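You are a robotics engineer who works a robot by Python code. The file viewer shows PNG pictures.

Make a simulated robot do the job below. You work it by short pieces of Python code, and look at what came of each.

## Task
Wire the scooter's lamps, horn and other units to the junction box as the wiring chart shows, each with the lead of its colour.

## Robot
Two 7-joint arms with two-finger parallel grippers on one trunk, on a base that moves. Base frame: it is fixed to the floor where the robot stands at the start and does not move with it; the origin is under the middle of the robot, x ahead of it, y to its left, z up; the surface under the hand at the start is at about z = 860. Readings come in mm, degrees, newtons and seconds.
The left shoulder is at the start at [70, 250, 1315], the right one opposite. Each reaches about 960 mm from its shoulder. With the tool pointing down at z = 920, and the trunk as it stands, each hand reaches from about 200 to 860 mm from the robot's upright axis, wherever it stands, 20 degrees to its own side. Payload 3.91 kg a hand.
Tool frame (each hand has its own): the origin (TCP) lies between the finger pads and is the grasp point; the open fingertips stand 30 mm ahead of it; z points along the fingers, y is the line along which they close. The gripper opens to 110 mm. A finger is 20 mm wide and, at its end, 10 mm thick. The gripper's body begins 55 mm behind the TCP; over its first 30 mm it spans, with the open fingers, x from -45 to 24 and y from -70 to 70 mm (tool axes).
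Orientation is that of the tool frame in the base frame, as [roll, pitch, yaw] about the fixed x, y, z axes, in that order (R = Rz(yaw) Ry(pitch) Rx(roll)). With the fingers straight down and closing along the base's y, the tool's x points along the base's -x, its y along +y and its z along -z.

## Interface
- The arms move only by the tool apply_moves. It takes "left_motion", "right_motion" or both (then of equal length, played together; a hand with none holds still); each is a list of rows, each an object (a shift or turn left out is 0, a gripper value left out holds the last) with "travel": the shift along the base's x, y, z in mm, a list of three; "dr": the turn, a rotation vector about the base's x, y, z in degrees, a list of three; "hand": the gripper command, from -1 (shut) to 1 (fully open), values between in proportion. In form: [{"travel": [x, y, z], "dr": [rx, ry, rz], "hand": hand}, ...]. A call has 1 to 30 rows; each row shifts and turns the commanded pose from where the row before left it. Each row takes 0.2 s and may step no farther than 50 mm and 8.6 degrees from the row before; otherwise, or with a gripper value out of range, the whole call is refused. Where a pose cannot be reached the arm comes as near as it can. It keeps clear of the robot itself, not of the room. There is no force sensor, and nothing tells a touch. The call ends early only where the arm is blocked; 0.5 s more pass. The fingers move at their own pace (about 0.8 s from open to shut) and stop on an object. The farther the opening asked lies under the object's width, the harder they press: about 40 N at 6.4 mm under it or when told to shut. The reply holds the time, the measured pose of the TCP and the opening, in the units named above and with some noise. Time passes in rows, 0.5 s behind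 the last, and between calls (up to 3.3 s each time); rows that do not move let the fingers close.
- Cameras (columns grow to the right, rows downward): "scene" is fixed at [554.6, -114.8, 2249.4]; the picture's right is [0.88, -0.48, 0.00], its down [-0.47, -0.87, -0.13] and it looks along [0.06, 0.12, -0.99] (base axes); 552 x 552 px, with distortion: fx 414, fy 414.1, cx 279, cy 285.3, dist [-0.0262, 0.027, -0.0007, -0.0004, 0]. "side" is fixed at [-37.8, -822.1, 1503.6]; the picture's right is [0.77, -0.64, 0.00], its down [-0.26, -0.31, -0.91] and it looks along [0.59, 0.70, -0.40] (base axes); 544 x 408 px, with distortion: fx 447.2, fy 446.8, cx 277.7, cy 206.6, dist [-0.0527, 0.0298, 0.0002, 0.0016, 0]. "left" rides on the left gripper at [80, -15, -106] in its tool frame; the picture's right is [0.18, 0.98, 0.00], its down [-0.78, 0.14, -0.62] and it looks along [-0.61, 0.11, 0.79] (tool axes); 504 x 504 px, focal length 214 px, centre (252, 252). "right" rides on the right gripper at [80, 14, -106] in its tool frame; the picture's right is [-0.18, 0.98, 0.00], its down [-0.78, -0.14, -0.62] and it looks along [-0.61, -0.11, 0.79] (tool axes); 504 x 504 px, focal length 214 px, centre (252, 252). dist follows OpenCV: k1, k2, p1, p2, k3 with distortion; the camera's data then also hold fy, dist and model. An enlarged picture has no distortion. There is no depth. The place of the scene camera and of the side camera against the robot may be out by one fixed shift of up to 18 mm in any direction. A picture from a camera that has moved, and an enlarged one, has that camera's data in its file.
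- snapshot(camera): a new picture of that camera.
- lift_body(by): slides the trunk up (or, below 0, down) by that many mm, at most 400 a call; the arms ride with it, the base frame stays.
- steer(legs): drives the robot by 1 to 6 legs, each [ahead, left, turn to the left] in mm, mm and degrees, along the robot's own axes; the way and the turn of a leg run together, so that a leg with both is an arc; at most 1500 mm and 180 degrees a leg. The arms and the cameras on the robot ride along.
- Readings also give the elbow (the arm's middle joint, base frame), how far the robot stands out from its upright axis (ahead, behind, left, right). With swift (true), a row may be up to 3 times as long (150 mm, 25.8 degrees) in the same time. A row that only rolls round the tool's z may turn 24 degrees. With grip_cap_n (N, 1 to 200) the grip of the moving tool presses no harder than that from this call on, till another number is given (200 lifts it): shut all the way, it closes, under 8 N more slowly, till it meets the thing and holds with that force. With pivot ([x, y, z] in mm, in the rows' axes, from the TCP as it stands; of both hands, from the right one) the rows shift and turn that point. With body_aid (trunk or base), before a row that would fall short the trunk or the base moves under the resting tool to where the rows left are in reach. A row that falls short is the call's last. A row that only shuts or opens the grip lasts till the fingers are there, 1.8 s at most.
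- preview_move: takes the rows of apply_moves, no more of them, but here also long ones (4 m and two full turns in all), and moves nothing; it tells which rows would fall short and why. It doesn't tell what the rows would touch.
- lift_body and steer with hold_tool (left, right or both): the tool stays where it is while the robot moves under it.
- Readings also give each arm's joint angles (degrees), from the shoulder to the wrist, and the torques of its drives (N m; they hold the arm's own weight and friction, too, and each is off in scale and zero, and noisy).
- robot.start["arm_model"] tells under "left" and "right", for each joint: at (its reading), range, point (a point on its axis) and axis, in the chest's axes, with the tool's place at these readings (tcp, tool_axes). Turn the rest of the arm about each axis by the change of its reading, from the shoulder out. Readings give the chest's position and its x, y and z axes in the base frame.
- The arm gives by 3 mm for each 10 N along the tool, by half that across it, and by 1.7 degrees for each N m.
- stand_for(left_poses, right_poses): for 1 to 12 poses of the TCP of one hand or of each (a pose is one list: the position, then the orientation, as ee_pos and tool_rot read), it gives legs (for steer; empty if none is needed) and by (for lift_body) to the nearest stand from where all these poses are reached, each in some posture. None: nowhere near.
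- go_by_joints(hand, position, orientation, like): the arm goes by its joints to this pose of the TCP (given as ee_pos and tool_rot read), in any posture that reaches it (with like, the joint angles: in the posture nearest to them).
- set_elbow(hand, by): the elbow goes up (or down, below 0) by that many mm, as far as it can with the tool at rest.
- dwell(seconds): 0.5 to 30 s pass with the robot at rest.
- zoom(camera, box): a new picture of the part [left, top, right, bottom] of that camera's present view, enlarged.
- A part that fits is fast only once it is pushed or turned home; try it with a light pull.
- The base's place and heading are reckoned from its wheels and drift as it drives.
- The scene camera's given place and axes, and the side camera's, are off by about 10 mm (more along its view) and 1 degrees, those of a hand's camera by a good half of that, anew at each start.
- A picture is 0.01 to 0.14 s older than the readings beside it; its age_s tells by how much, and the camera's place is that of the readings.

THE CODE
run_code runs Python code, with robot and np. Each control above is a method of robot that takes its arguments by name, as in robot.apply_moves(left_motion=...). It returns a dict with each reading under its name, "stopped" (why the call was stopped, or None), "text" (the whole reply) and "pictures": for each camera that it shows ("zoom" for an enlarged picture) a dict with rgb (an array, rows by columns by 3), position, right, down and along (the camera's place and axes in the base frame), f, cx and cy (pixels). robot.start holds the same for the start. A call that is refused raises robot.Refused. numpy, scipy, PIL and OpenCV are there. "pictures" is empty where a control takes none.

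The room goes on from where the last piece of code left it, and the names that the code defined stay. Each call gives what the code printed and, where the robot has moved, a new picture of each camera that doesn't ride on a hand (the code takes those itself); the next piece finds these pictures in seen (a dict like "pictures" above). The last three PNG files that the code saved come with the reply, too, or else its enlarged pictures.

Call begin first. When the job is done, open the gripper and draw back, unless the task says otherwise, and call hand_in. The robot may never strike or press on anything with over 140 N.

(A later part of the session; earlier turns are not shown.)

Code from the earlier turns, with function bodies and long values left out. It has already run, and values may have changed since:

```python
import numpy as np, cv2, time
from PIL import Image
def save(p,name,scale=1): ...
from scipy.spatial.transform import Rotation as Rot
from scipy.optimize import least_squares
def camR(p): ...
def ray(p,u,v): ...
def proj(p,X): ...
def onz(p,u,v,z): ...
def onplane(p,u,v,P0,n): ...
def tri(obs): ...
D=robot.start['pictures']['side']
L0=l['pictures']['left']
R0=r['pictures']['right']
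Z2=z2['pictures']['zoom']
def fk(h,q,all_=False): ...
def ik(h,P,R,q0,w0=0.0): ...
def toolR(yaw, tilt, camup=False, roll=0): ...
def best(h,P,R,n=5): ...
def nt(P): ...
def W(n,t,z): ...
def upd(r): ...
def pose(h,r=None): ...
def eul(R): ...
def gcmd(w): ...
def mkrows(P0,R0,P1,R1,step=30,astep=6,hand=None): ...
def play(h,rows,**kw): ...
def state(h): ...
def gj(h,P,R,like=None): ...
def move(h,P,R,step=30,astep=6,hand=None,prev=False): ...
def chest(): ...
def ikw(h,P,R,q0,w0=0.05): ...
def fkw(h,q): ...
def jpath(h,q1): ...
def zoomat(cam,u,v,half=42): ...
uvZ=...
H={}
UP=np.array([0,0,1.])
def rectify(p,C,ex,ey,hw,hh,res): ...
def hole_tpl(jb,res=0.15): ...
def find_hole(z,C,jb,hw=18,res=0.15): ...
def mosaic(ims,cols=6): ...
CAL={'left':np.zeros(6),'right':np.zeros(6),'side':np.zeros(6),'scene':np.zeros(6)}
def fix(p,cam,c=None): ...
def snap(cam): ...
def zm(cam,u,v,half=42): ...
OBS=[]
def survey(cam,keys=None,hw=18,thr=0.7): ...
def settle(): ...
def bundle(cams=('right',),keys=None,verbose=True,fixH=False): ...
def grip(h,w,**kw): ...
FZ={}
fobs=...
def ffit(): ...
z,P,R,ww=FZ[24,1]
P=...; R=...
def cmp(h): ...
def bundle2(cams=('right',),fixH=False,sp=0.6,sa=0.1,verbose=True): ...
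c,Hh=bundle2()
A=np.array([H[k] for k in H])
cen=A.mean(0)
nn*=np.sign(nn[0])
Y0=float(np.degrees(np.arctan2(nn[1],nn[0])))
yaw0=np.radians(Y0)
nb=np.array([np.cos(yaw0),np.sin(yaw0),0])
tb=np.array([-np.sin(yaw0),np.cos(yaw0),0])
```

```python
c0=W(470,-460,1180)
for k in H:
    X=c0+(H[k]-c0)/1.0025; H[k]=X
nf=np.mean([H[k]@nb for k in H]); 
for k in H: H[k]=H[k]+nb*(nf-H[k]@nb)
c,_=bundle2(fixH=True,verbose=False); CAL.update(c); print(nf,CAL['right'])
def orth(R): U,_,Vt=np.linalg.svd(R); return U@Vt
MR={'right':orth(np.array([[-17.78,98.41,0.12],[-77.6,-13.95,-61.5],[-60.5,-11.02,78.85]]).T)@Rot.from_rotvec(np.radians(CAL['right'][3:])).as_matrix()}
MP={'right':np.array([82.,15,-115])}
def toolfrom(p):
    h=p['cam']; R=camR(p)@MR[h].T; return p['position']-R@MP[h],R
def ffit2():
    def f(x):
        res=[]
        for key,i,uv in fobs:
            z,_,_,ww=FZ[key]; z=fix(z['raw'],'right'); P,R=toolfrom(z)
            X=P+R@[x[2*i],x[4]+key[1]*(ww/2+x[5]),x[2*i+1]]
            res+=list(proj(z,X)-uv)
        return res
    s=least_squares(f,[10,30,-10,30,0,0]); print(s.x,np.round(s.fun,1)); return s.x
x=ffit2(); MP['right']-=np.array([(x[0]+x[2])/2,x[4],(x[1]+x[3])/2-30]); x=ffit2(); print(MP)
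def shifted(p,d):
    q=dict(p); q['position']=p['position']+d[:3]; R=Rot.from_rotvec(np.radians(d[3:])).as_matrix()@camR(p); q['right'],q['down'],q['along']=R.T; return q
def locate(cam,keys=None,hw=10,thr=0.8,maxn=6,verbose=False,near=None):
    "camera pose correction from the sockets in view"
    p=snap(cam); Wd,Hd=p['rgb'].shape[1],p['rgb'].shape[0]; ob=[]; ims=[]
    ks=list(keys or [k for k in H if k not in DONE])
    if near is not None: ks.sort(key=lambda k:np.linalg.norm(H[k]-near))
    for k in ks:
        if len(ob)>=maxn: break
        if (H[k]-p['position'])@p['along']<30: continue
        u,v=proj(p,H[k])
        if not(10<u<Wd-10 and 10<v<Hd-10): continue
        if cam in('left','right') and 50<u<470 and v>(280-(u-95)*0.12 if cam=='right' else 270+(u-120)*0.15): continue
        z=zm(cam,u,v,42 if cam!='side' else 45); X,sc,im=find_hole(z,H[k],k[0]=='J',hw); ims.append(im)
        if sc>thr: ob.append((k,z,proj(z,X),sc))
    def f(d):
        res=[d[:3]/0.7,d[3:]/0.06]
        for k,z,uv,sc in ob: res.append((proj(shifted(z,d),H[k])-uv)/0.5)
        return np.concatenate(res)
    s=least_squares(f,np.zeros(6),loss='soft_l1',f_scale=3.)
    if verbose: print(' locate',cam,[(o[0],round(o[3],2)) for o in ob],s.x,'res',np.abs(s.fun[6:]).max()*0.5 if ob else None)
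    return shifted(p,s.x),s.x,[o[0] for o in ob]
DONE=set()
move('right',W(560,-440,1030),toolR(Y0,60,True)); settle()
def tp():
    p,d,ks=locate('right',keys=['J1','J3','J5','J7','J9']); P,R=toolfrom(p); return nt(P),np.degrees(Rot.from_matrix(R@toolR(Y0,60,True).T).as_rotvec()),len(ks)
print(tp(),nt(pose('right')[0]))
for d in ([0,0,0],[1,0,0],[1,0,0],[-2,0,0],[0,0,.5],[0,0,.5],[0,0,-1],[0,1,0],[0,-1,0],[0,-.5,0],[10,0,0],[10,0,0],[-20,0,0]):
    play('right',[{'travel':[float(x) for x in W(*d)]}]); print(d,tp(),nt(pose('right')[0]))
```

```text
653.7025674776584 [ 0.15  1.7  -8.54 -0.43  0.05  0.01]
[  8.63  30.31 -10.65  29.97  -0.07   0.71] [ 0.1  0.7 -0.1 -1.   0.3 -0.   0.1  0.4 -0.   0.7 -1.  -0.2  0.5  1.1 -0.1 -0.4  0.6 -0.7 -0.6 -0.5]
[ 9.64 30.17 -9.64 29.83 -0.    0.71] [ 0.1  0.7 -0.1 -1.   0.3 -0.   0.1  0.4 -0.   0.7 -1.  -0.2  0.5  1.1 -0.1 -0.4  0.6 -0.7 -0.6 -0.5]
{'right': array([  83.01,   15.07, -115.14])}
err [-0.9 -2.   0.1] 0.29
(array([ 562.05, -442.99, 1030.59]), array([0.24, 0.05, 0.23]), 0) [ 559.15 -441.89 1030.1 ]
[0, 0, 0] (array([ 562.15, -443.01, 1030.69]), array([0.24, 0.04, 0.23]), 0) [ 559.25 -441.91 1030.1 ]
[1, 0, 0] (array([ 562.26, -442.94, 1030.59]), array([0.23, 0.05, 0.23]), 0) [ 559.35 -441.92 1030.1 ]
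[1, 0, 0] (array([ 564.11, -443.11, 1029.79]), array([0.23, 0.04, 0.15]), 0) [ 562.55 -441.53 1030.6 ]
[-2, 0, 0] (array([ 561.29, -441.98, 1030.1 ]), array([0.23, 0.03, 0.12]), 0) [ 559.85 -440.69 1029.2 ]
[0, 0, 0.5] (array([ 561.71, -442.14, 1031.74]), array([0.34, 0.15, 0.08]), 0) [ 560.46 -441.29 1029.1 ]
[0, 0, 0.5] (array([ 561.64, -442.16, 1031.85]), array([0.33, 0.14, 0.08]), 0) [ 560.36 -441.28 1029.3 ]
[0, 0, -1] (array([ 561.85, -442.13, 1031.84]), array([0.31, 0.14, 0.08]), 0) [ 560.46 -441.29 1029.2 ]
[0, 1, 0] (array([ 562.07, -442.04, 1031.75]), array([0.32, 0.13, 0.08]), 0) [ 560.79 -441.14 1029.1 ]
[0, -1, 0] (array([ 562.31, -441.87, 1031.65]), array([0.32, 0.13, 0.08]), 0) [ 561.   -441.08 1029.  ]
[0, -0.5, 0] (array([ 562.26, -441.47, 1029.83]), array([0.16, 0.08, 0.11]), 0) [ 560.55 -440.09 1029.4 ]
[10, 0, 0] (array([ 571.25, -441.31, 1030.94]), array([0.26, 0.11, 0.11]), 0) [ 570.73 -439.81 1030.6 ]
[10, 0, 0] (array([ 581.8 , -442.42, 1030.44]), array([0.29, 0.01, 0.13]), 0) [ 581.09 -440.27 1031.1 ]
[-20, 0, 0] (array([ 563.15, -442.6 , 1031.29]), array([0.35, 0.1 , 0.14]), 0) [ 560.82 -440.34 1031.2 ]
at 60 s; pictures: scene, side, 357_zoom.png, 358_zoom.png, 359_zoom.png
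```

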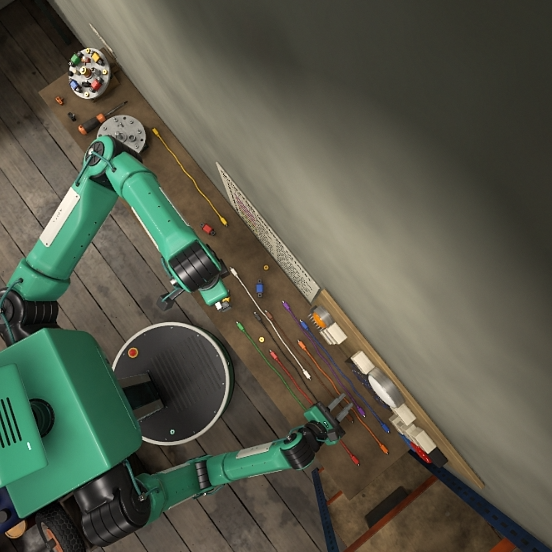

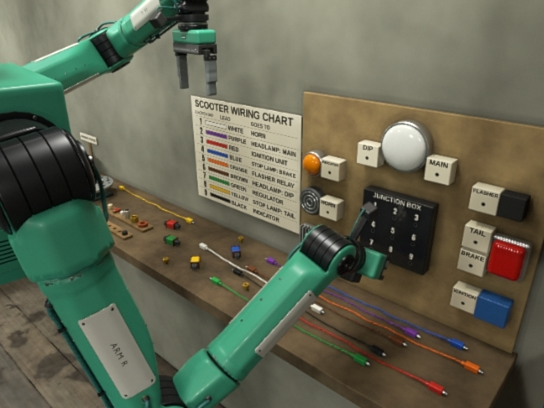

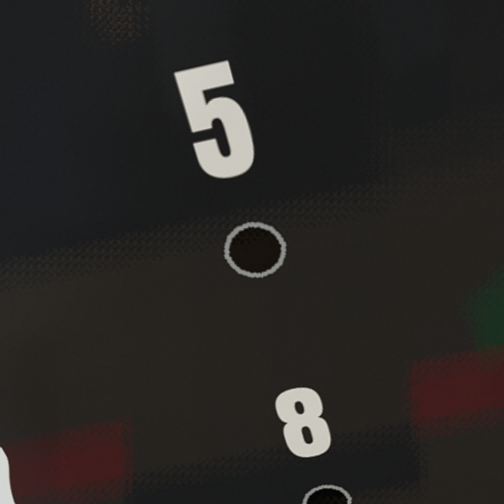

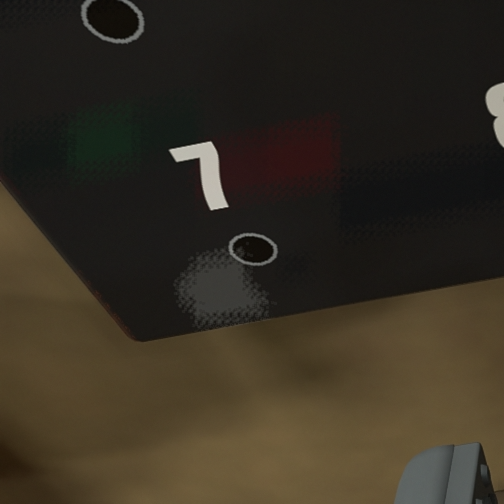

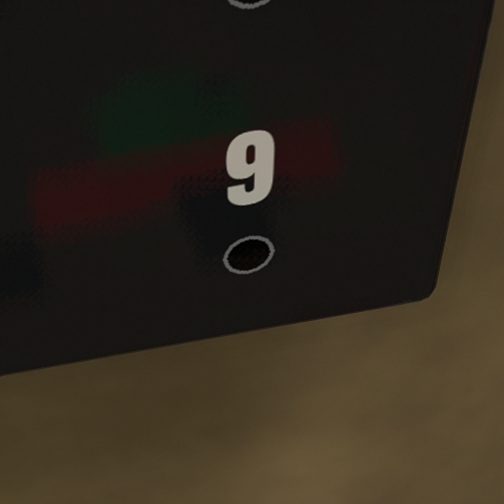

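```python
p=snap('right')
for k in ('J5','J3','IGN'):
    z=zm('right',*proj(p,H[k])); X,sc,im=find_hole(z,H[k],k[0]=='J',10)
    im=rectify(z,X,-tb,-UP,6,6,0.05).astype(float).mean(2); xs=np.arange(-6,6.025,0.05); r=np.hypot(*np.meshgrid(xs,xs))
    print(k,sc,[int(im[(r>=a)&(r<a+.2)].mean()) for a in np.arange(2.4,4.8,.2)])
def hole_tpl(jb,res=0.15):
    xs=np.arange(-36,37)*res; X,Y=np.meshgrid(xs,xs); r=np.hypot(X,Y)
    t=np.where(r<3.15,0.,np.where(r<3.8,0.65,0.1 if jb else 1.)).astype(np.float32)
    return cv2.GaussianBlur(t,(0,0),1.2)
p,d,ks=locate('right',verbose=True,maxn=12); save(p,'a.png')
```

```text
J5 0.605500340461731 [17, 17, 16, 34, 105, 145, 140, 87, 36, 33, 34, 34]
J3 0.5934626460075378 [20, 20, 19, 34, 107, 151, 146, 89, 40, 37, 37, 37]
IGN 0.9709398746490479 [12, 12, 14, 29, 61, 80, 82, 92, 111, 117, 116, 115]
 locate right [('BRAKE', 0.99), ('HORN', 0.99), ('REG', 0.99), ('J1', 0.91), ('J2', 0.92), ('J3', 0.91), ('J4', 0.93), ('J5', 0.91), ('J6', 0.93), ('J7', 0.89), ('J8', 0.93), ('J9', 0.93)] [-0.65  0.05  0.71 -0.08 -0.01  0.01] res 0.4749713915530549
at 60 s; pictures: a.png
```

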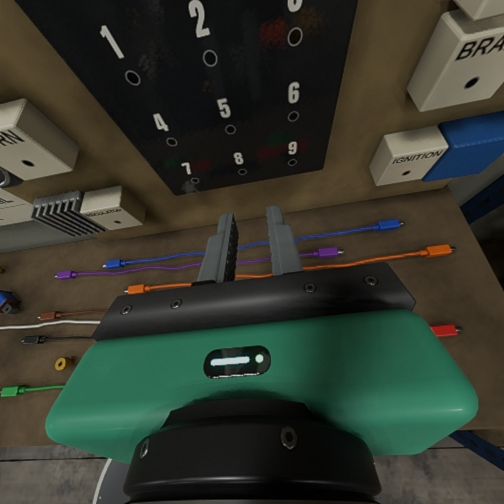

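```python
def hole_tpl(jb,res=0.15):
    xs=np.arange(-36,37)*res; X,Y=np.meshgrid(xs,xs); r=np.hypot(X,Y)
    t=np.where(r<3.22,0.,np.where(r<3.9,0.62,0.1 if jb else 1.)).astype(np.float32)
    return cv2.GaussianBlur(t,(0,0),1.0)
last=tp()[0]
for d in ([0,0,0],[1,0,0],[1,0,0],[-2,0,0],[0,0,.5],[0,0,.5],[0,0,-1],[0,1,0],[0,-1,0],[0,-.5,0],[0,0,2],[0,2,0],[10,0,0],[10,0,0],[-20,0,0]):
    play('right',[{'travel':[float(x) for x in W(*d)]}]); a=tp(); print(d,'moved',a[0]-last,a,'reading diff',nt(pose('right')[0])-a[0]); last=a[0]
Image.fromarray(np.zeros((8,8,3),np.uint8)).save('a.png')
```

```text
[0, 0, 0] moved [ 0.03 -0.08  0.26] (array([ 562.53, -442.75, 1032.25]), array([0.27, 0.08, 0.18]), 5) reading diff [-2.02  2.36 -0.65]
[1, 0, 0] moved [ 1.21 -0.48 -0.25] (array([ 563.74, -443.23, 1032.  ]), array([0.25, 0.07, 0.15]), 5) reading diff [-0.87  2.46 -1.5 ]
[1, 0, 0] moved [ 1.36 -0.31 -0.02] (array([ 565.11, -443.54, 1031.98]), array([0.26, 0.05, 0.16]), 5) reading diff [-1.91  2.21 -0.78]
[-2, 0, 0] moved [-2.29  0.99 -1.46] (array([ 562.81, -442.54, 1030.52]), array([0.25, 0.13, 0.16]), 5) reading diff [-1.37  1.7   0.18]
[0, 0, 0.5] moved [0.31 0.1  1.18] (array([ 563.12, -442.44, 1031.71]), array([0.24, 0.12, 0.12]), 5) reading diff [-0.54  1.11 -2.41]
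[0, 0, 0.5] moved [-0.61 -1.03  0.8 ] (array([ 562.51, -443.48, 1032.5 ]), array([0.22, 0.08, 0.12]), 5) reading diff [-1.79  1.33 -1.9 ]
[0, 0, -1] moved [ 0.29 -0.   -0.94] (array([ 562.81, -443.48, 1031.56]), array([0.24, 0.11, 0.16]), 5) reading diff [-1.37  1.32 -1.06]
[0, 1, 0] moved [ 0.07  1.66 -0.18] (array([ 562.88, -441.82, 1031.38]), array([0.24, 0.1 , 0.14]), 5) reading diff [-1.81  1.75 -1.08]
[0, -1, 0] moved [-0.39 -0.58 -0.12] (array([ 562.48, -442.39, 1031.27]), array([0.25, 0.1 , 0.15]), 5) reading diff [-0.74  1.5  -1.47]
[0, -0.5, 0] moved [ 1.02 -0.5  -0.03] (array([ 563.5 , -442.89, 1031.24]), array([0.24, 0.09, 0.14]), 5) reading diff [-3.04  2.2  -1.74]
[0, 0, 2] moved [-0.56 -0.9   1.1 ] (array([ 562.94, -443.79, 1032.33]), array([0.24, 0.11, 0.14]), 5) reading diff [-2.42  1.58 -1.13]
[0, 2, 0] moved [-0.2   2.83  0.08] (array([ 562.74, -440.96, 1032.42]), array([0.26, 0.09, 0.17]), 5) reading diff [-2.39  1.51 -0.62]
[10, 0, 0] moved [10.76 -0.35  0.04] (array([ 573.5 , -441.31, 1032.46]), array([0.21, 0.09, 0.1 ]), 5) reading diff [-2.45  2.26 -1.66]
[10, 0, 0] moved [10.57 -0.31  0.  ] (array([ 584.07, -441.62, 1032.46]), array([0.23, 0.08, 0.14]), 4) reading diff [-1.59  1.23 -0.46]
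[-20, 0, 0] moved [-21.39   0.59   0.28] (array([ 562.68, -441.04, 1032.74]), array([0.26, 0.05, 0.15]), 5) reading diff [-1.2   1.7  -1.34]
at 68 s; pictures: scene, side, a.png
```

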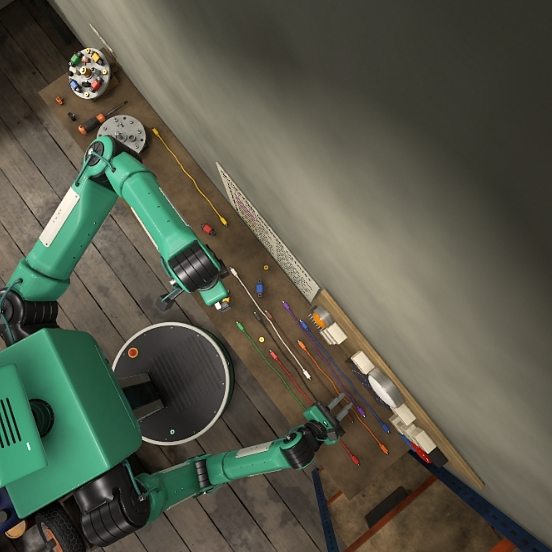

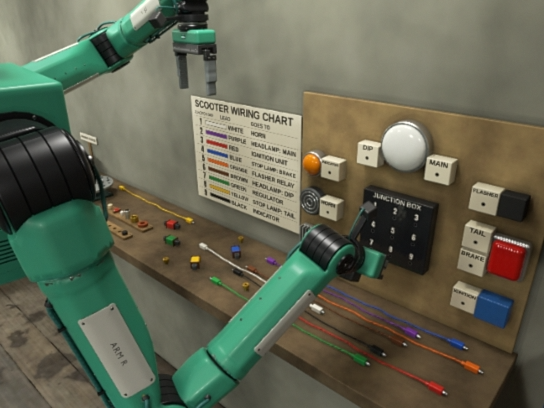

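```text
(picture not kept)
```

```python
def chain(h,wps,step=40,astep=8):
    P0,R0=pose(h); rows=[]
    for P,R in wps:
        rows+=mkrows(P0,R0,P,R,step,astep); P0,R0=P,R
    return rows
TH=50
for wps in ([(W(520,-440,1020),toolR(Y0,TH,True)),(W(465,-480,960),toolR(Y0-90,TH,True)),(W(465,-480,890),toolR(Y0-90,TH,True))],
            [(W(520,-440,1020),toolR(Y0,TH,True)),(W(465,-80,960),toolR(Y0+90,TH,True)),(W(465,-80,890),toolR(Y0+90,TH,True))]):
    rows=chain('right',wps); print(len(rows)); print(robot.preview_move(right_motion=rows[:30])['text'])
state('right')
```

```text
16
right hand would fall short: row 5, 6, 7, 8, 9 (row 5: joint 5 at its end (1 is at the shoulder); short by 7.0 mm and 6.0 degrees; another posture of the arm reaches the last pose; with body_aid the robot looks for a place from which the rows are in reach)
16
every row is in reach
right nt [ 561.5 -439.3 1031.4] rot [-179.5  -60.     8.9] w 24.1 q [   9.   11.   12.  115. -154.   67.  -14.] elb [  93. -349.  930.] chest [3.8, -0.1, 1314.5]
at 68 s; pictures: scene, side
```

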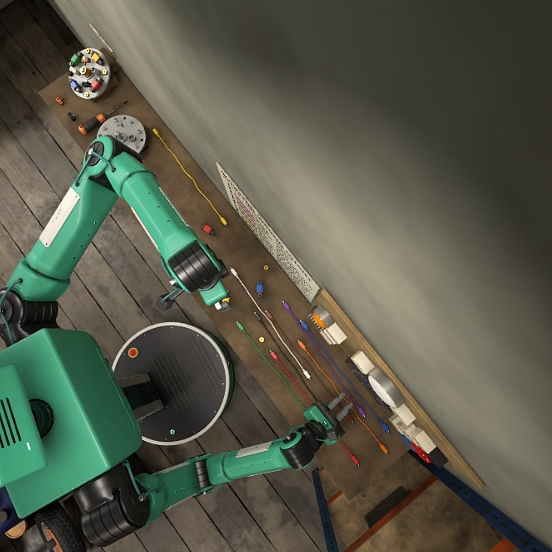

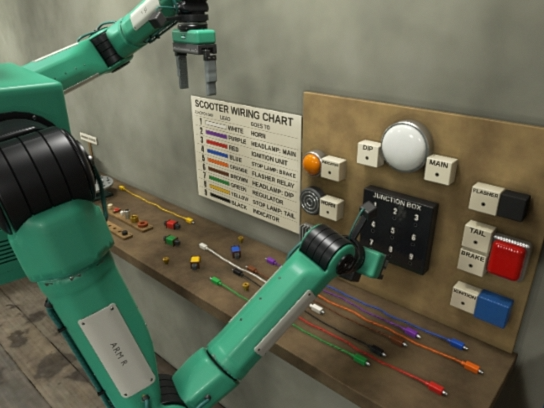

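```python
move('right',W(500,-440,1030),toolR(Y0,TH,True))
move('right',W(465,-130,950),toolR(Y0+90,TH,True),prev=True); settle(); state('right')
p=snap('right'); save(p,'a.png',2)
G=W(463,-70,870); V1=zm('right',*proj(p,G)); 
move('right',W(465,-40,950),toolR(Y0+90,TH,True),prev=True); settle(); state('right')
p=snap('right'); V2=zm('right',*proj(p,G))
move('right',W(400,-90,950),toolR(Y0+90,TH,True),prev=True); settle(); state('right')
p=snap('right'); V3=zm('right',*proj(p,G))
Image.fromarray(mosaic([V1['rgb'],V2['rgb'],V3['rgb']],3)).save('b.png')
```

```text
err [-1.9 -1.3  1.5] 0.54
err [ 1.6  2.  -1. ] 0.32
right nt [ 466.1 -128.3  948.5] rot [-179.9  -49.8   99.1] w 24.1 q [  15.   15.  -22.  106. -112.   92.  -61.] elb [ 129. -371.  948.] chest [4.0, -0.2, 1314.0]
right nt [464.8 -40.3 949.3] rot [179.9 -50.   99.4] w 24.1 q [  15.    7.  -29.  105. -120.   89.  -56.] elb [ 144. -319.  935.] chest [3.9, 0.1, 1313.6]
err [2.9 0.8 0. ] 0.14
right nt [402.2 -89.5 949.3] rot [179.9 -50.   99.4] w 24.1 q [   7.   15.  -25.  116. -117.   90.  -57.] elb [  82. -361.  932.] chest [3.5, -0.5, 1315.7]
at 76 s; pictures: scene, side, a.png, b.png
```

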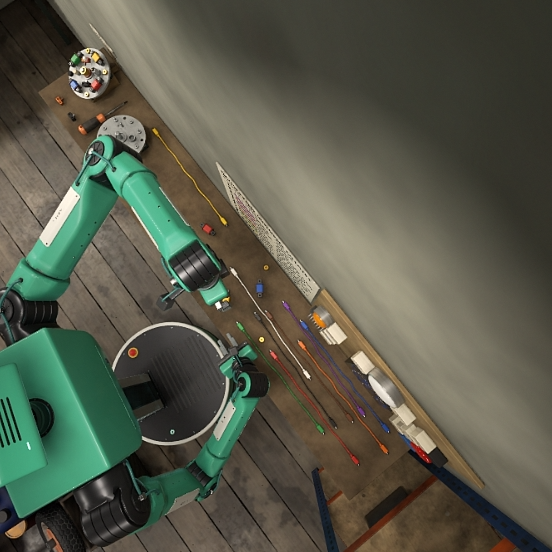

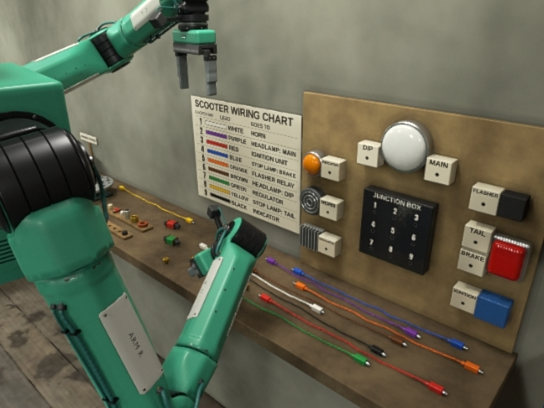

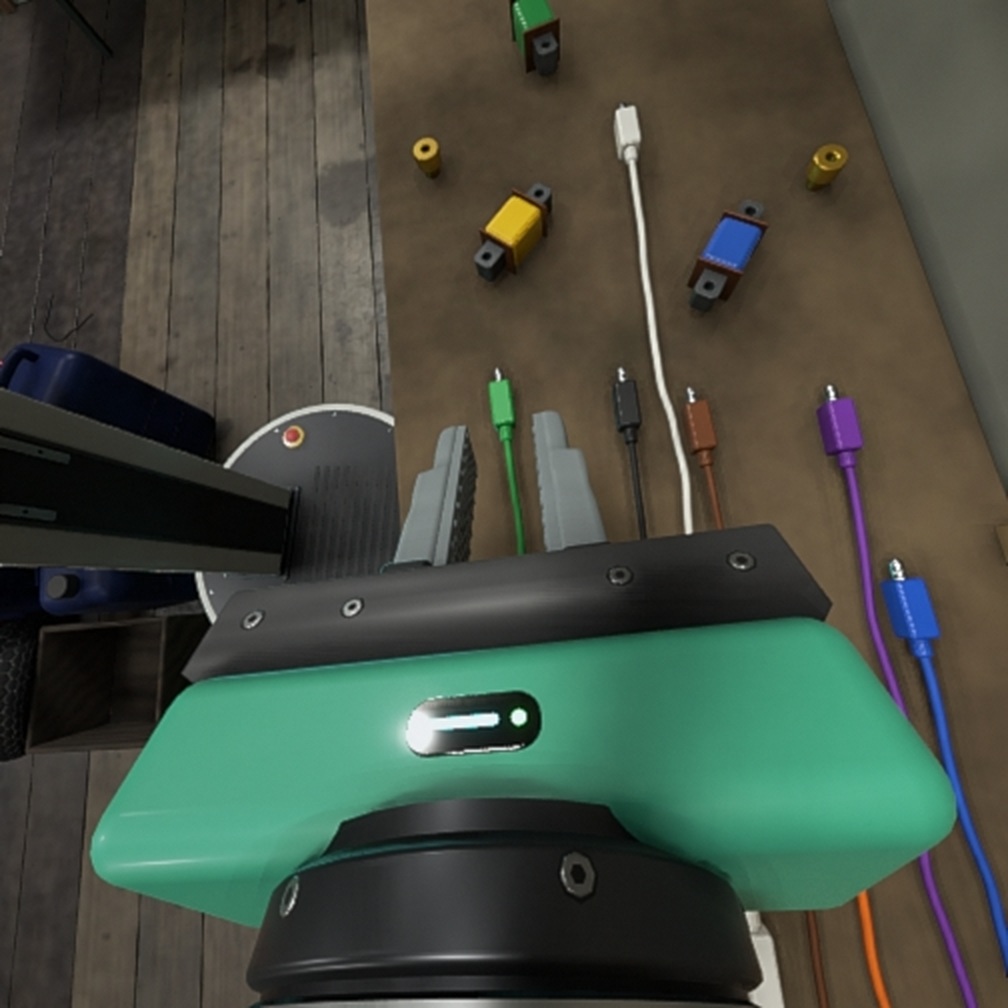

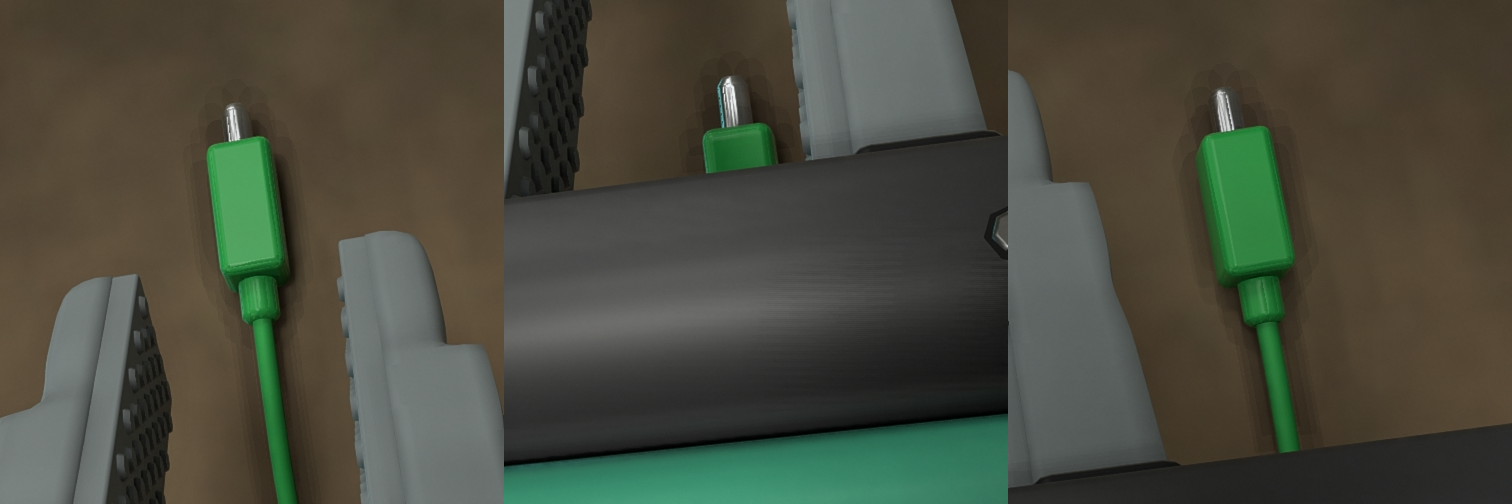

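```python
from scipy.spatial import ConvexHull
def sph(n=60):
    i=np.arange(n)+.5; ph=np.arccos(1-2*i/n); th=np.pi*(1+5**.5)*i
    return np.stack([np.cos(th)*np.sin(ph),np.sin(th)*np.sin(ph),np.cos(ph)],1)
SP=sph(80)
def boxpts(L,w,r=1.3):
    c=np.array([[a*(L/2-r),b*(w/2-r),d*(w/2-r)] for a in(-1,1) for b in(-1,1) for d in(-1,1)])
    return (c[:,None]+r*SP[None]).reshape(-1,3)
def polydist(poly,pts):
    a=poly; b=np.roll(poly,-1,0); e=b-a; nrm=np.stack([e[:,1],-e[:,0]],1); nrm/=np.linalg.norm(nrm,axis=1)[:,None]+1e-9
    return ((pts[:,None]-a[None])*nrm[None]).sum(2).max(1)
def hull(p,X):
    uv=proj(p,X); return uv[ConvexHull(uv).vertices]
def greenedge(V):
    im=V['rgb'].astype(float); g=im[...,1]/(im.sum(2)+1); m=(cv2.resize(g,None,fx=3,fy=3,interpolation=cv2.INTER_CUBIC)>0.47).astype(np.uint8)
    cs=max(cv2.findContours(m,cv2.RETR_EXTERNAL,cv2.CHAIN_APPROX_NONE)[0],key=len)[:,0]
    return (cs[::3]+.5)/3
E1=greenedge(V1); E1=E1[(E1[:,1]<268)|((E1[:,1]<285)&((E1[:,0]<236)|(E1[:,0]>280)))]
E2=greenedge(V2); E2=E2[E2[:,1]<158]
E3=greenedge(V3); E3=E3[(E3[:,1]<266)|((E3[:,1]<290)&((E3[:,0]<226)|(E3[:,0]>276)))]
def plugR(yaw): return Rot.from_euler('z',Y0+yaw,degrees=True).as_matrix()
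def f(x):
    X=W(*x[:3])+boxpts(x[4],x[5])@plugR(x[3]).T
    return np.concatenate([polydist(hull(V,X),E) for V,E in((V1,E1),(V2,E2),(V3,E3))])
s=least_squares(f,[463,-70,868,90,26,13],loss='soft_l1',diff_step=1e-5); print(s.x,np.abs(s.fun).mean())
X,e=tri([(V1,234,102),(V2,226,74),(V3,216,87)]); print('tip',nt(X),e)
move('right',W(470,-330,1080),toolR(Y0,38,True),prev=True); settle(); state('right')
p=snap('right'); save(p,'a.png',2)
```

```text
[462.62 -61.38 866.21  90.32  25.2   11.39] 0.5449214583862826
tip [462.6  -39.59 868.24] [0.28 0.32 0.09]
err [ 0.3 -2.1  1.7] 0.15
right nt [ 470.3 -332.1 1081.4] rot [-180.   -37.9    9.3] w 24.1 q [  16.   30.  -12.  134. -153.  101.   23.] elb [ 110. -467.  984.] chest [4.1, -0.3, 1315.1]
at 81 s; pictures: scene, side, a.png
```

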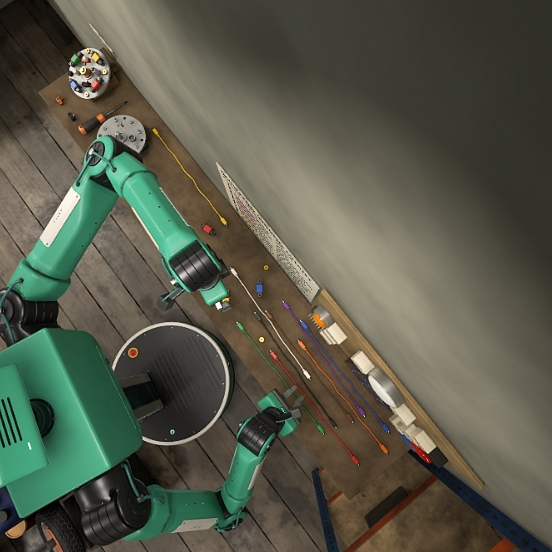

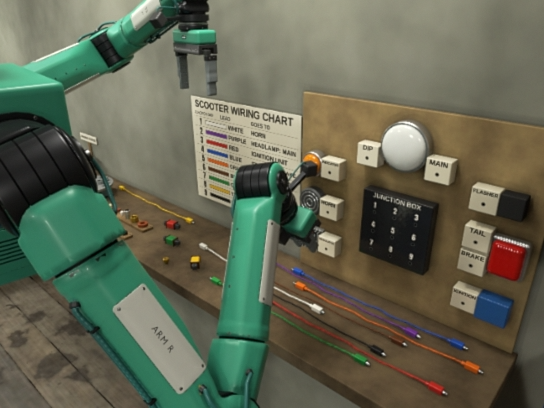

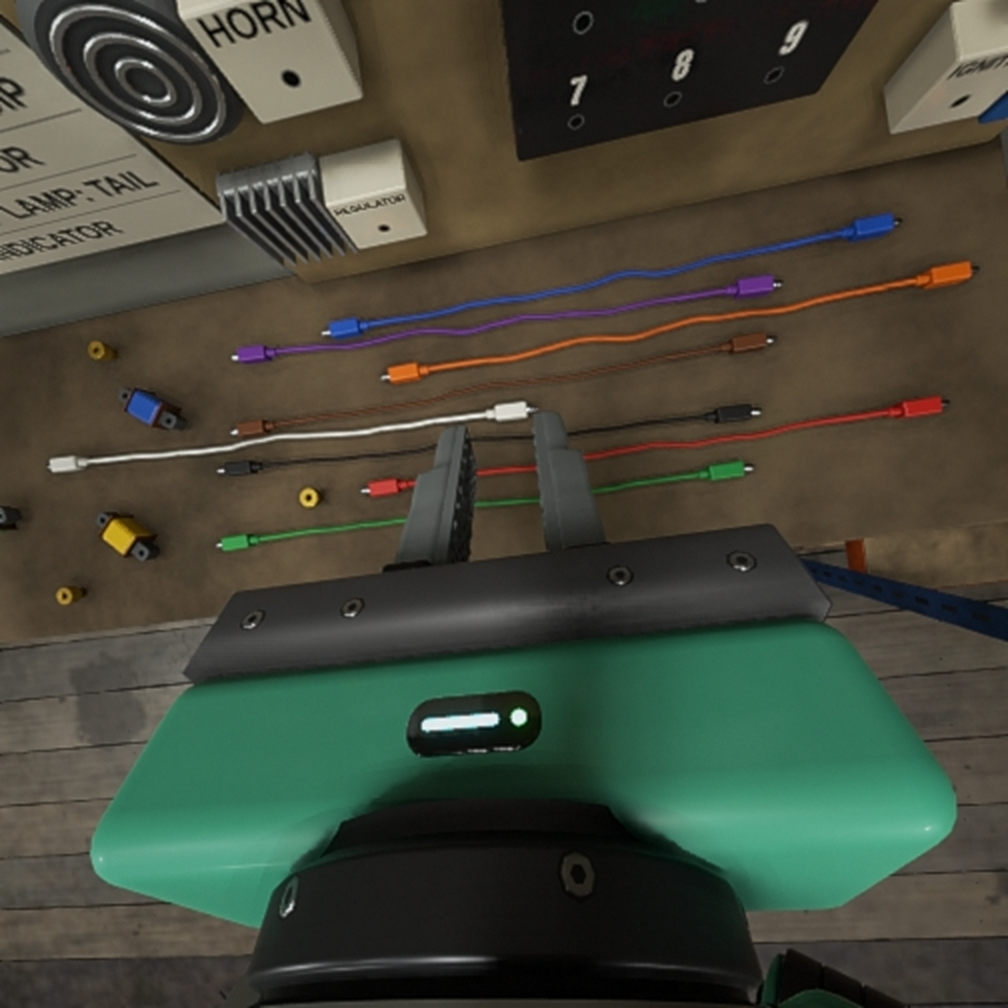

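```python
def ortho(p,t0,t1,n0,n1,z=866,res=0.6,grid=50):
    # picture: up = toward the board, left = +t
    C=W((n0+n1)/2,(t0+t1)/2,z); im=rectify(p,C,-tb,-nb,abs(t1-t0)/2,abs(n1-n0)/2,res).copy()
    tm=max(t0,t1); nm=max(n0,n1)
    for t in np.arange(np.ceil(min(t0,t1)/grid)*grid,tm+1,grid):
        x=int(round((tm-t)/res)); cv2.line(im,(x,0),(x,8),(255,255,0),1); cv2.putText(im,'%d'%t,(x-14,22),0,0.4,(255,255,0),1)
        for n in np.arange(np.ceil(min(n0,n1)/grid)*grid,nm+1,grid):
            y=int(round((nm-n)/res)); cv2.drawMarker(im,(x,y),(0,255,255),cv2.MARKER_CROSS,5,1)
    for n in np.arange(np.ceil(min(n0,n1)/grid)*grid,nm+1,grid):
        y=int(round((nm-n)/res)); cv2.putText(im,'%d'%n,(2,y+4),0,0.4,(255,255,0),1)
    return im
p,d,ks=locate('right',verbose=True)
Image.fromarray(ortho(p,150,-740,390,700)).save('a.png')
for nm,uv in dict(spacer=(309,496),gL=(234,542),gR=(726,471),rL=(383,487),rR=(922,407),kL=(237,467),kR=(736,413),wL=(65,464),wR=(511,410),brL=(249,428),brR=(750,343),oL=(403,373),oR=(951,274),pL=(252,354),pR=(756,287),bL=(344,327),bR=(874,226)).items():
    print(nm,nt(onz(p,uv[0]/2,uv[1]/2,867)).round(0),end='; ')
z=zm('side',*proj(fix(D,'side'),W(495,-150,870)),45); save(z,'b.png',1.5)
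```

```text
locate right [('HORN', 0.99), ('REG', 1.0), ('J7', 0.96), ('J8', 0.97), ('J9', 0.97), ('IGN', 1.0)] [ 0.55  0.98  0.56 -0.02 -0.03  0.06] res 0.5422439021488117
spacer [ 497. -138.  867.]; gL [466. -60. 867.]; gR [ 467. -489.  867.]; rL [ 495. -206.  867.]; rR [ 494. -635.  867.]; kL [532. -73. 867.]; kR [ 511. -502.  867.]; wL [561. 100. 867.]; wR [ 543. -326.  867.]; brL [565. -90. 867.]; brR [ 564. -520.  867.]; oL [ 589. -238.  867.]; oR [ 589. -667.  867.]; pL [ 630. -103.  867.]; pR [ 607. -530.  867.]; bL [ 638. -192.  867.]; bR [ 636. -620.  867.];
at 81 s; pictures: a.png, b.png
```

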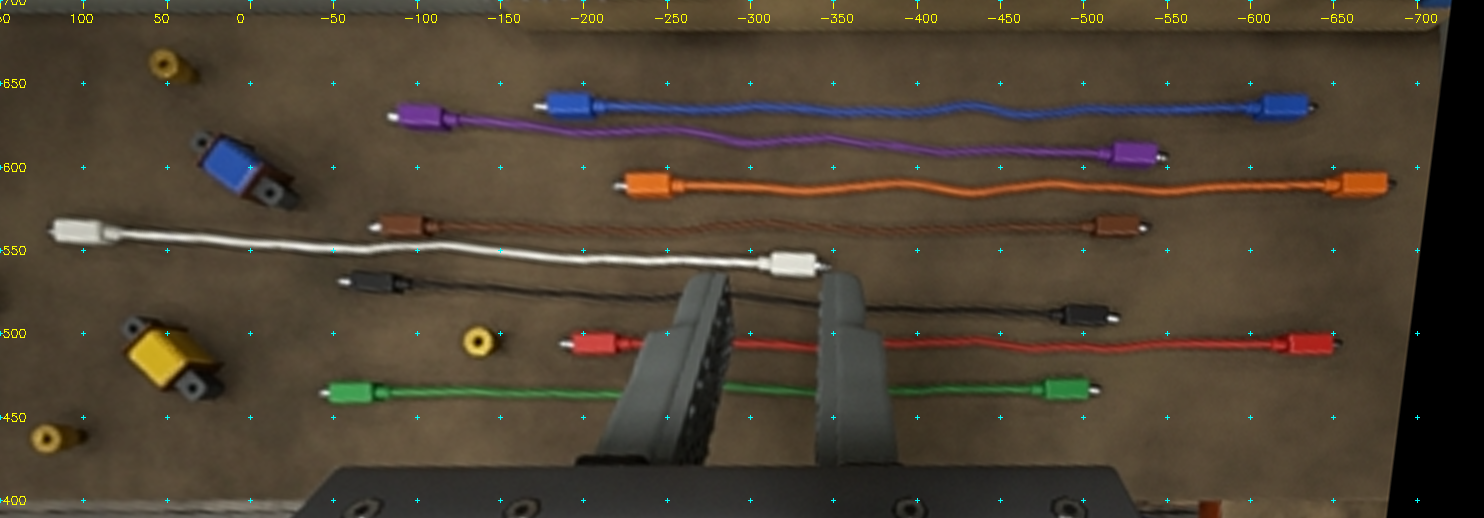

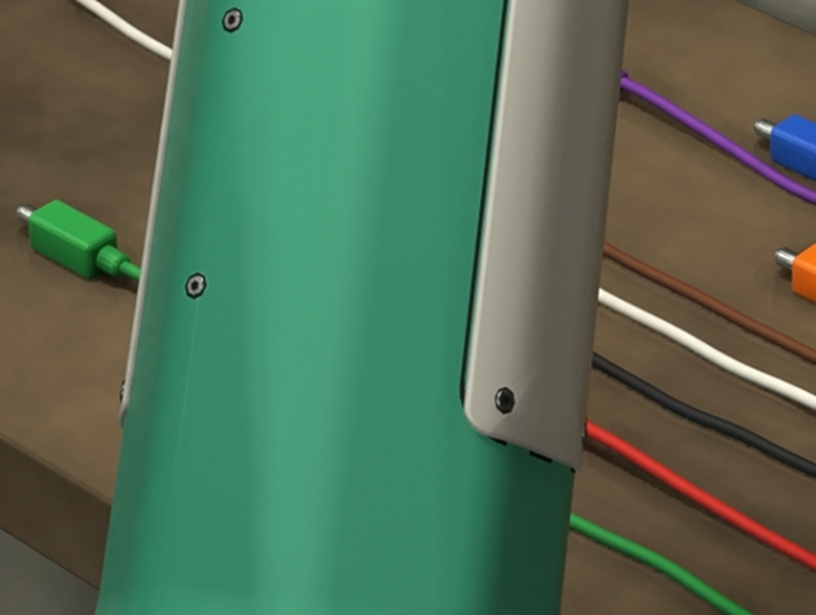

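```python
def facepic(p,t0,t1,z0,z1,n=None,res=0.6,grid=50):
    n=nf if n is None else n
    C=W(n,(t0+t1)/2,(z0+z1)/2); im=rectify(p,C,-tb,-UP,abs(t1-t0)/2,abs(z1-z0)/2,res).copy(); tm=max(t0,t1); zm_=max(z0,z1)
    for t in np.arange(np.ceil(min(t0,t1)/grid)*grid,tm+1,grid):
        x=int(round((tm-t)/res)); cv2.putText(im,'%d'%t,(x-14,12),0,0.4,(255,255,0),1)
        for zz in np.arange(np.ceil(min(z0,z1)/grid)*grid,zm_+1,grid):
            y=int(round((zm_-zz)/res)); cv2.drawMarker(im,(x,y),(0,255,255),cv2.MARKER_CROSS,5,1)
            if x<grid/res: cv2.putText(im,'%d'%zz,(2,y+4),0,0.4,(255,255,0),1)
    return im
# side camera calibration from the first enlargement
OBS=[o for o in OBS if o['cam']!='side']
move('right',W(430,-620,1200),toolR(Y0,50,True),prev=True); settle(); state('right')
def f(c):
    q=fix(Z2,'side',c); return np.r_[np.ravel([proj(q,H[k])-uvZ[k] for k in H]),c/[10,10,10,1,1,1]]
CAL['side']=least_squares(f,np.zeros(6)).x; print(CAL['side'])
Image.fromarray(facepic(fix(Z2,'side'),-150,-720,860,1300)).save('a.png')
P,R=pose('right'); z=zm('side',*proj(fix(D,'side'),P+R@[10,0,-70]),150); 
im=cv2.resize(z['rgb'],None,fx=2,fy=2,interpolation=cv2.INTER_CUBIC)
def drawbox(im,p,P,R,lo,hi,col=(255,0,0),s=1):
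    c=np.array([[a,b,d] for a in(lo[0],hi[0]) for b in(lo[1],hi[1]) for d in(lo[2],hi[2])],float); uv=proj(p,P+c@R.T)*s
    for i in range(8):
        for j in range(i):
            if bin(i^j).count('1')==1: cv2.line(im,tuple(np.round(uv[i]*16-8).astype(int)),tuple(np.round(uv[j]*16-8).astype(int)),col,1,cv2.LINE_AA,4)
drawbox(im,z,P,R,(-45,-70,-85),(24,70,-55),s=2); drawbox(im,z,P,R,(70,-3,-135),(110,37,-100),(255,255,0),s=2)
Image.fromarray(im).save('b.png')
```

```text
right nt [ 429.9 -619.2 1199.2] rot [-179.3  -50.2    8.6] w 24.1 q [   2.   53.   32.  117. -114.   82.   -2.] elb [   4. -582. 1081.] chest [4.1, -2.4, 1313.9]
[ 22.62 -10.27   6.49  -0.71  -0.61   0.17]
at 84 s; pictures: scene, side, a.png, b.png
```

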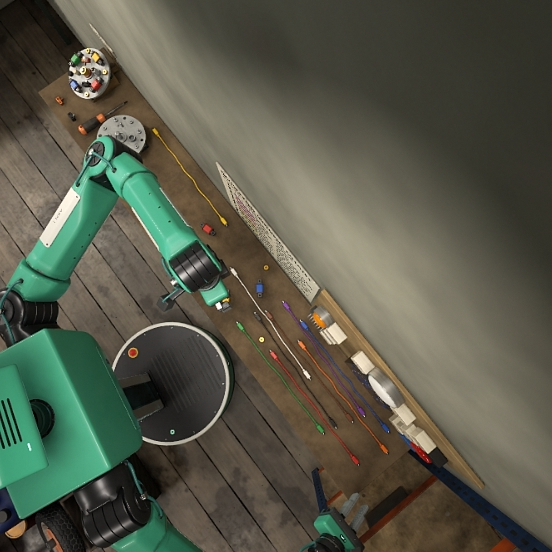

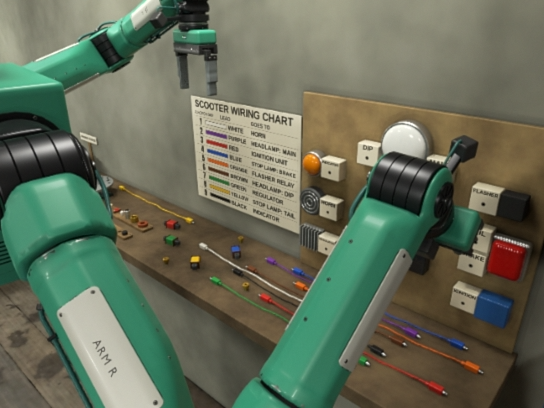

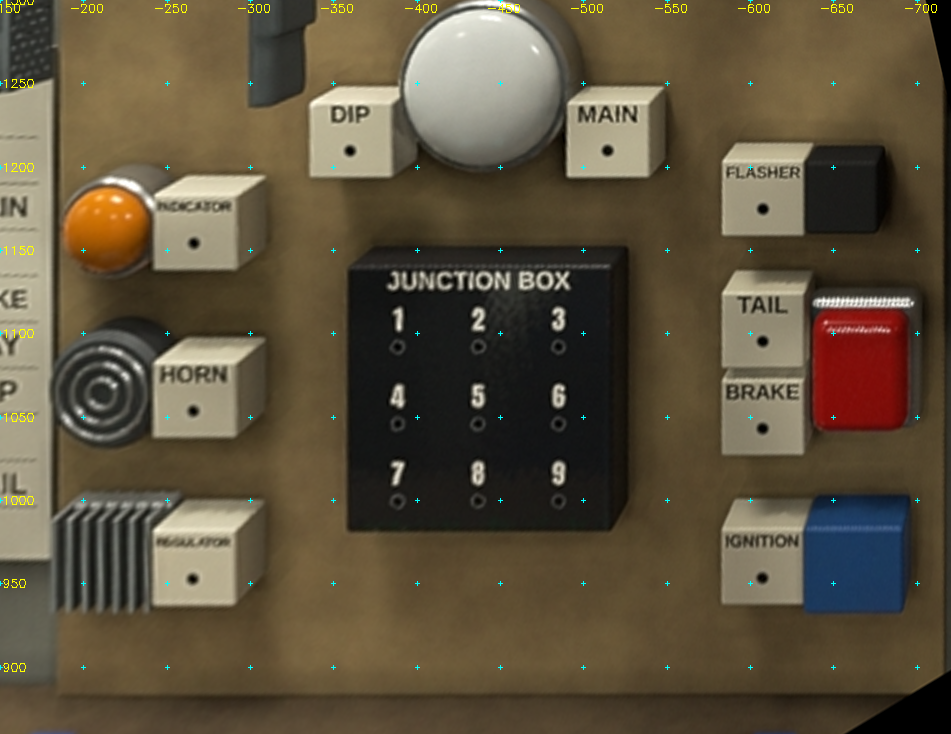

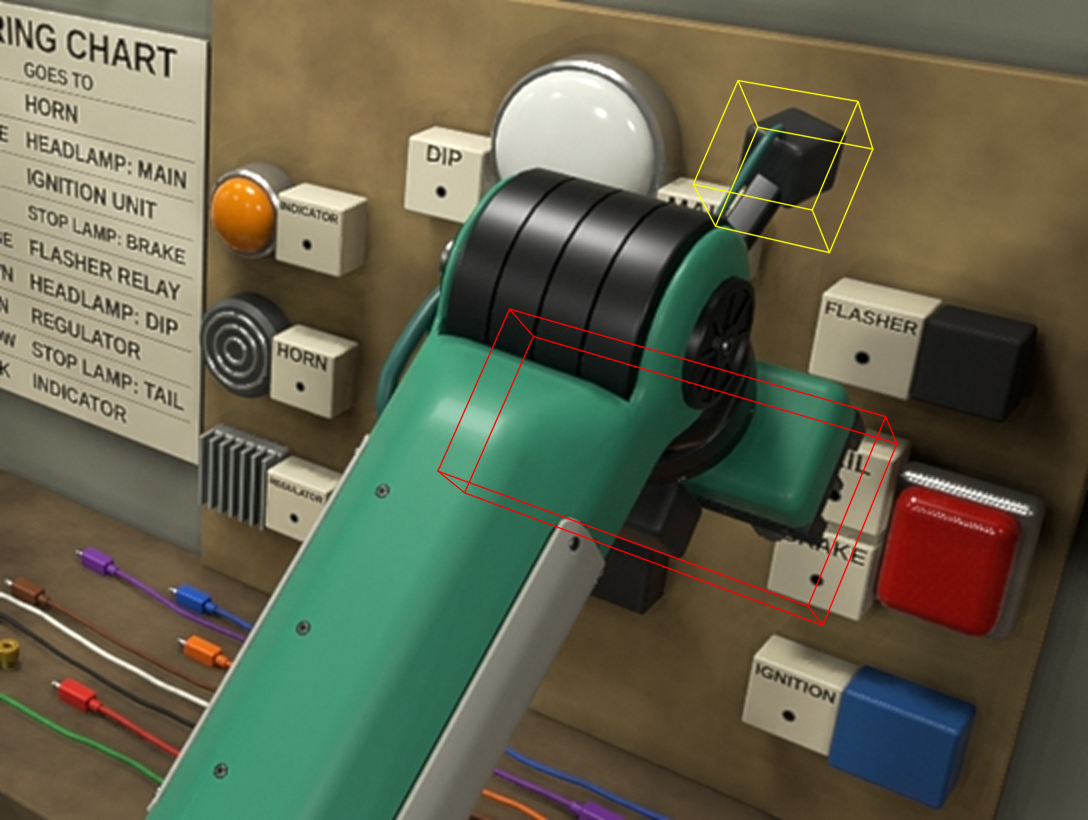

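```python
move('right',W(500,-540,1080),toolR(Y0,50,True),prev=True); state('right')
r=upd(robot.set_elbow(hand='right',by=250)); print(r['text'][:200]); state('right')
move('right',W(500,-560,1060),toolR(Y0-70,50,True),prev=True); settle(); state('right')
p,d,ks=locate('right',verbose=True); P,R=toolfrom(p); z=zm('side',*proj(fix(D,'side'),P+R@[10,0,-80]),150); 
im=cv2.resize(z['rgb'],None,fx=2,fy=2,interpolation=cv2.INTER_CUBIC)
drawbox(im,z,P,R,(-45,-70,-85),(24,70,-55),s=2); drawbox(im,z,P,R,(70,-3,-135),(110,37,-100),(255,255,0),s=2);drawbox(im,z,P,R,(-10,12,-30),(10,22,30),(0,255,255),s=2)
Image.fromarray(im).save('b.png'); save(p,'a.png',2)
```

```text
err [-1.3  0.9 -1.5] 0.13
right nt [ 498.7 -539.1 1078.5] rot [179.9 -50.1   9.2] w 24.1 q [   4.   43.   11.  117. -133.   70.    2.] elb [  24. -538. 1028.] chest [4.2, -2.1, 1314.2]
time: 88.5
left_ee_pos: [494.9, 80.8, 1356.3]
left_tool_rot: [179.9, 0.0, -180.0]
left_gripper_width: 110.0
left_joint angles: [103.1, 27.2, -69.4, 103.2, -71.4, 112.5, -98.1]
left_joint torques: [21.
right nt [ 498.7 -539.1 1078.8] rot [179.9 -50.    9.2] w 24.1 q [  32.   84.  -46.  117. -131.   36.   40.] elb [   5. -657. 1272.] chest [5.0, -2.3, 1312.3]
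right nt [ 500.7 -561.1 1060.5] rot [179.7 -49.6 -60.8] w 24.1 q [  43.   59.  -51.  111. -162.  104.   96.] elb [ 132. -617. 1163.] chest [5.3, -1.4, 1316.1]
 locate right [('TAIL', 0.99), ('BRAKE', 0.99), ('J5', 0.94), ('J6', 0.95), ('IGN', 0.99)] [ 1.85  2.26  0.92 -0.01 -0.01  0.03] res 0.3365469491254771
at 92 s; pictures: scene, side, b.png, a.png
```

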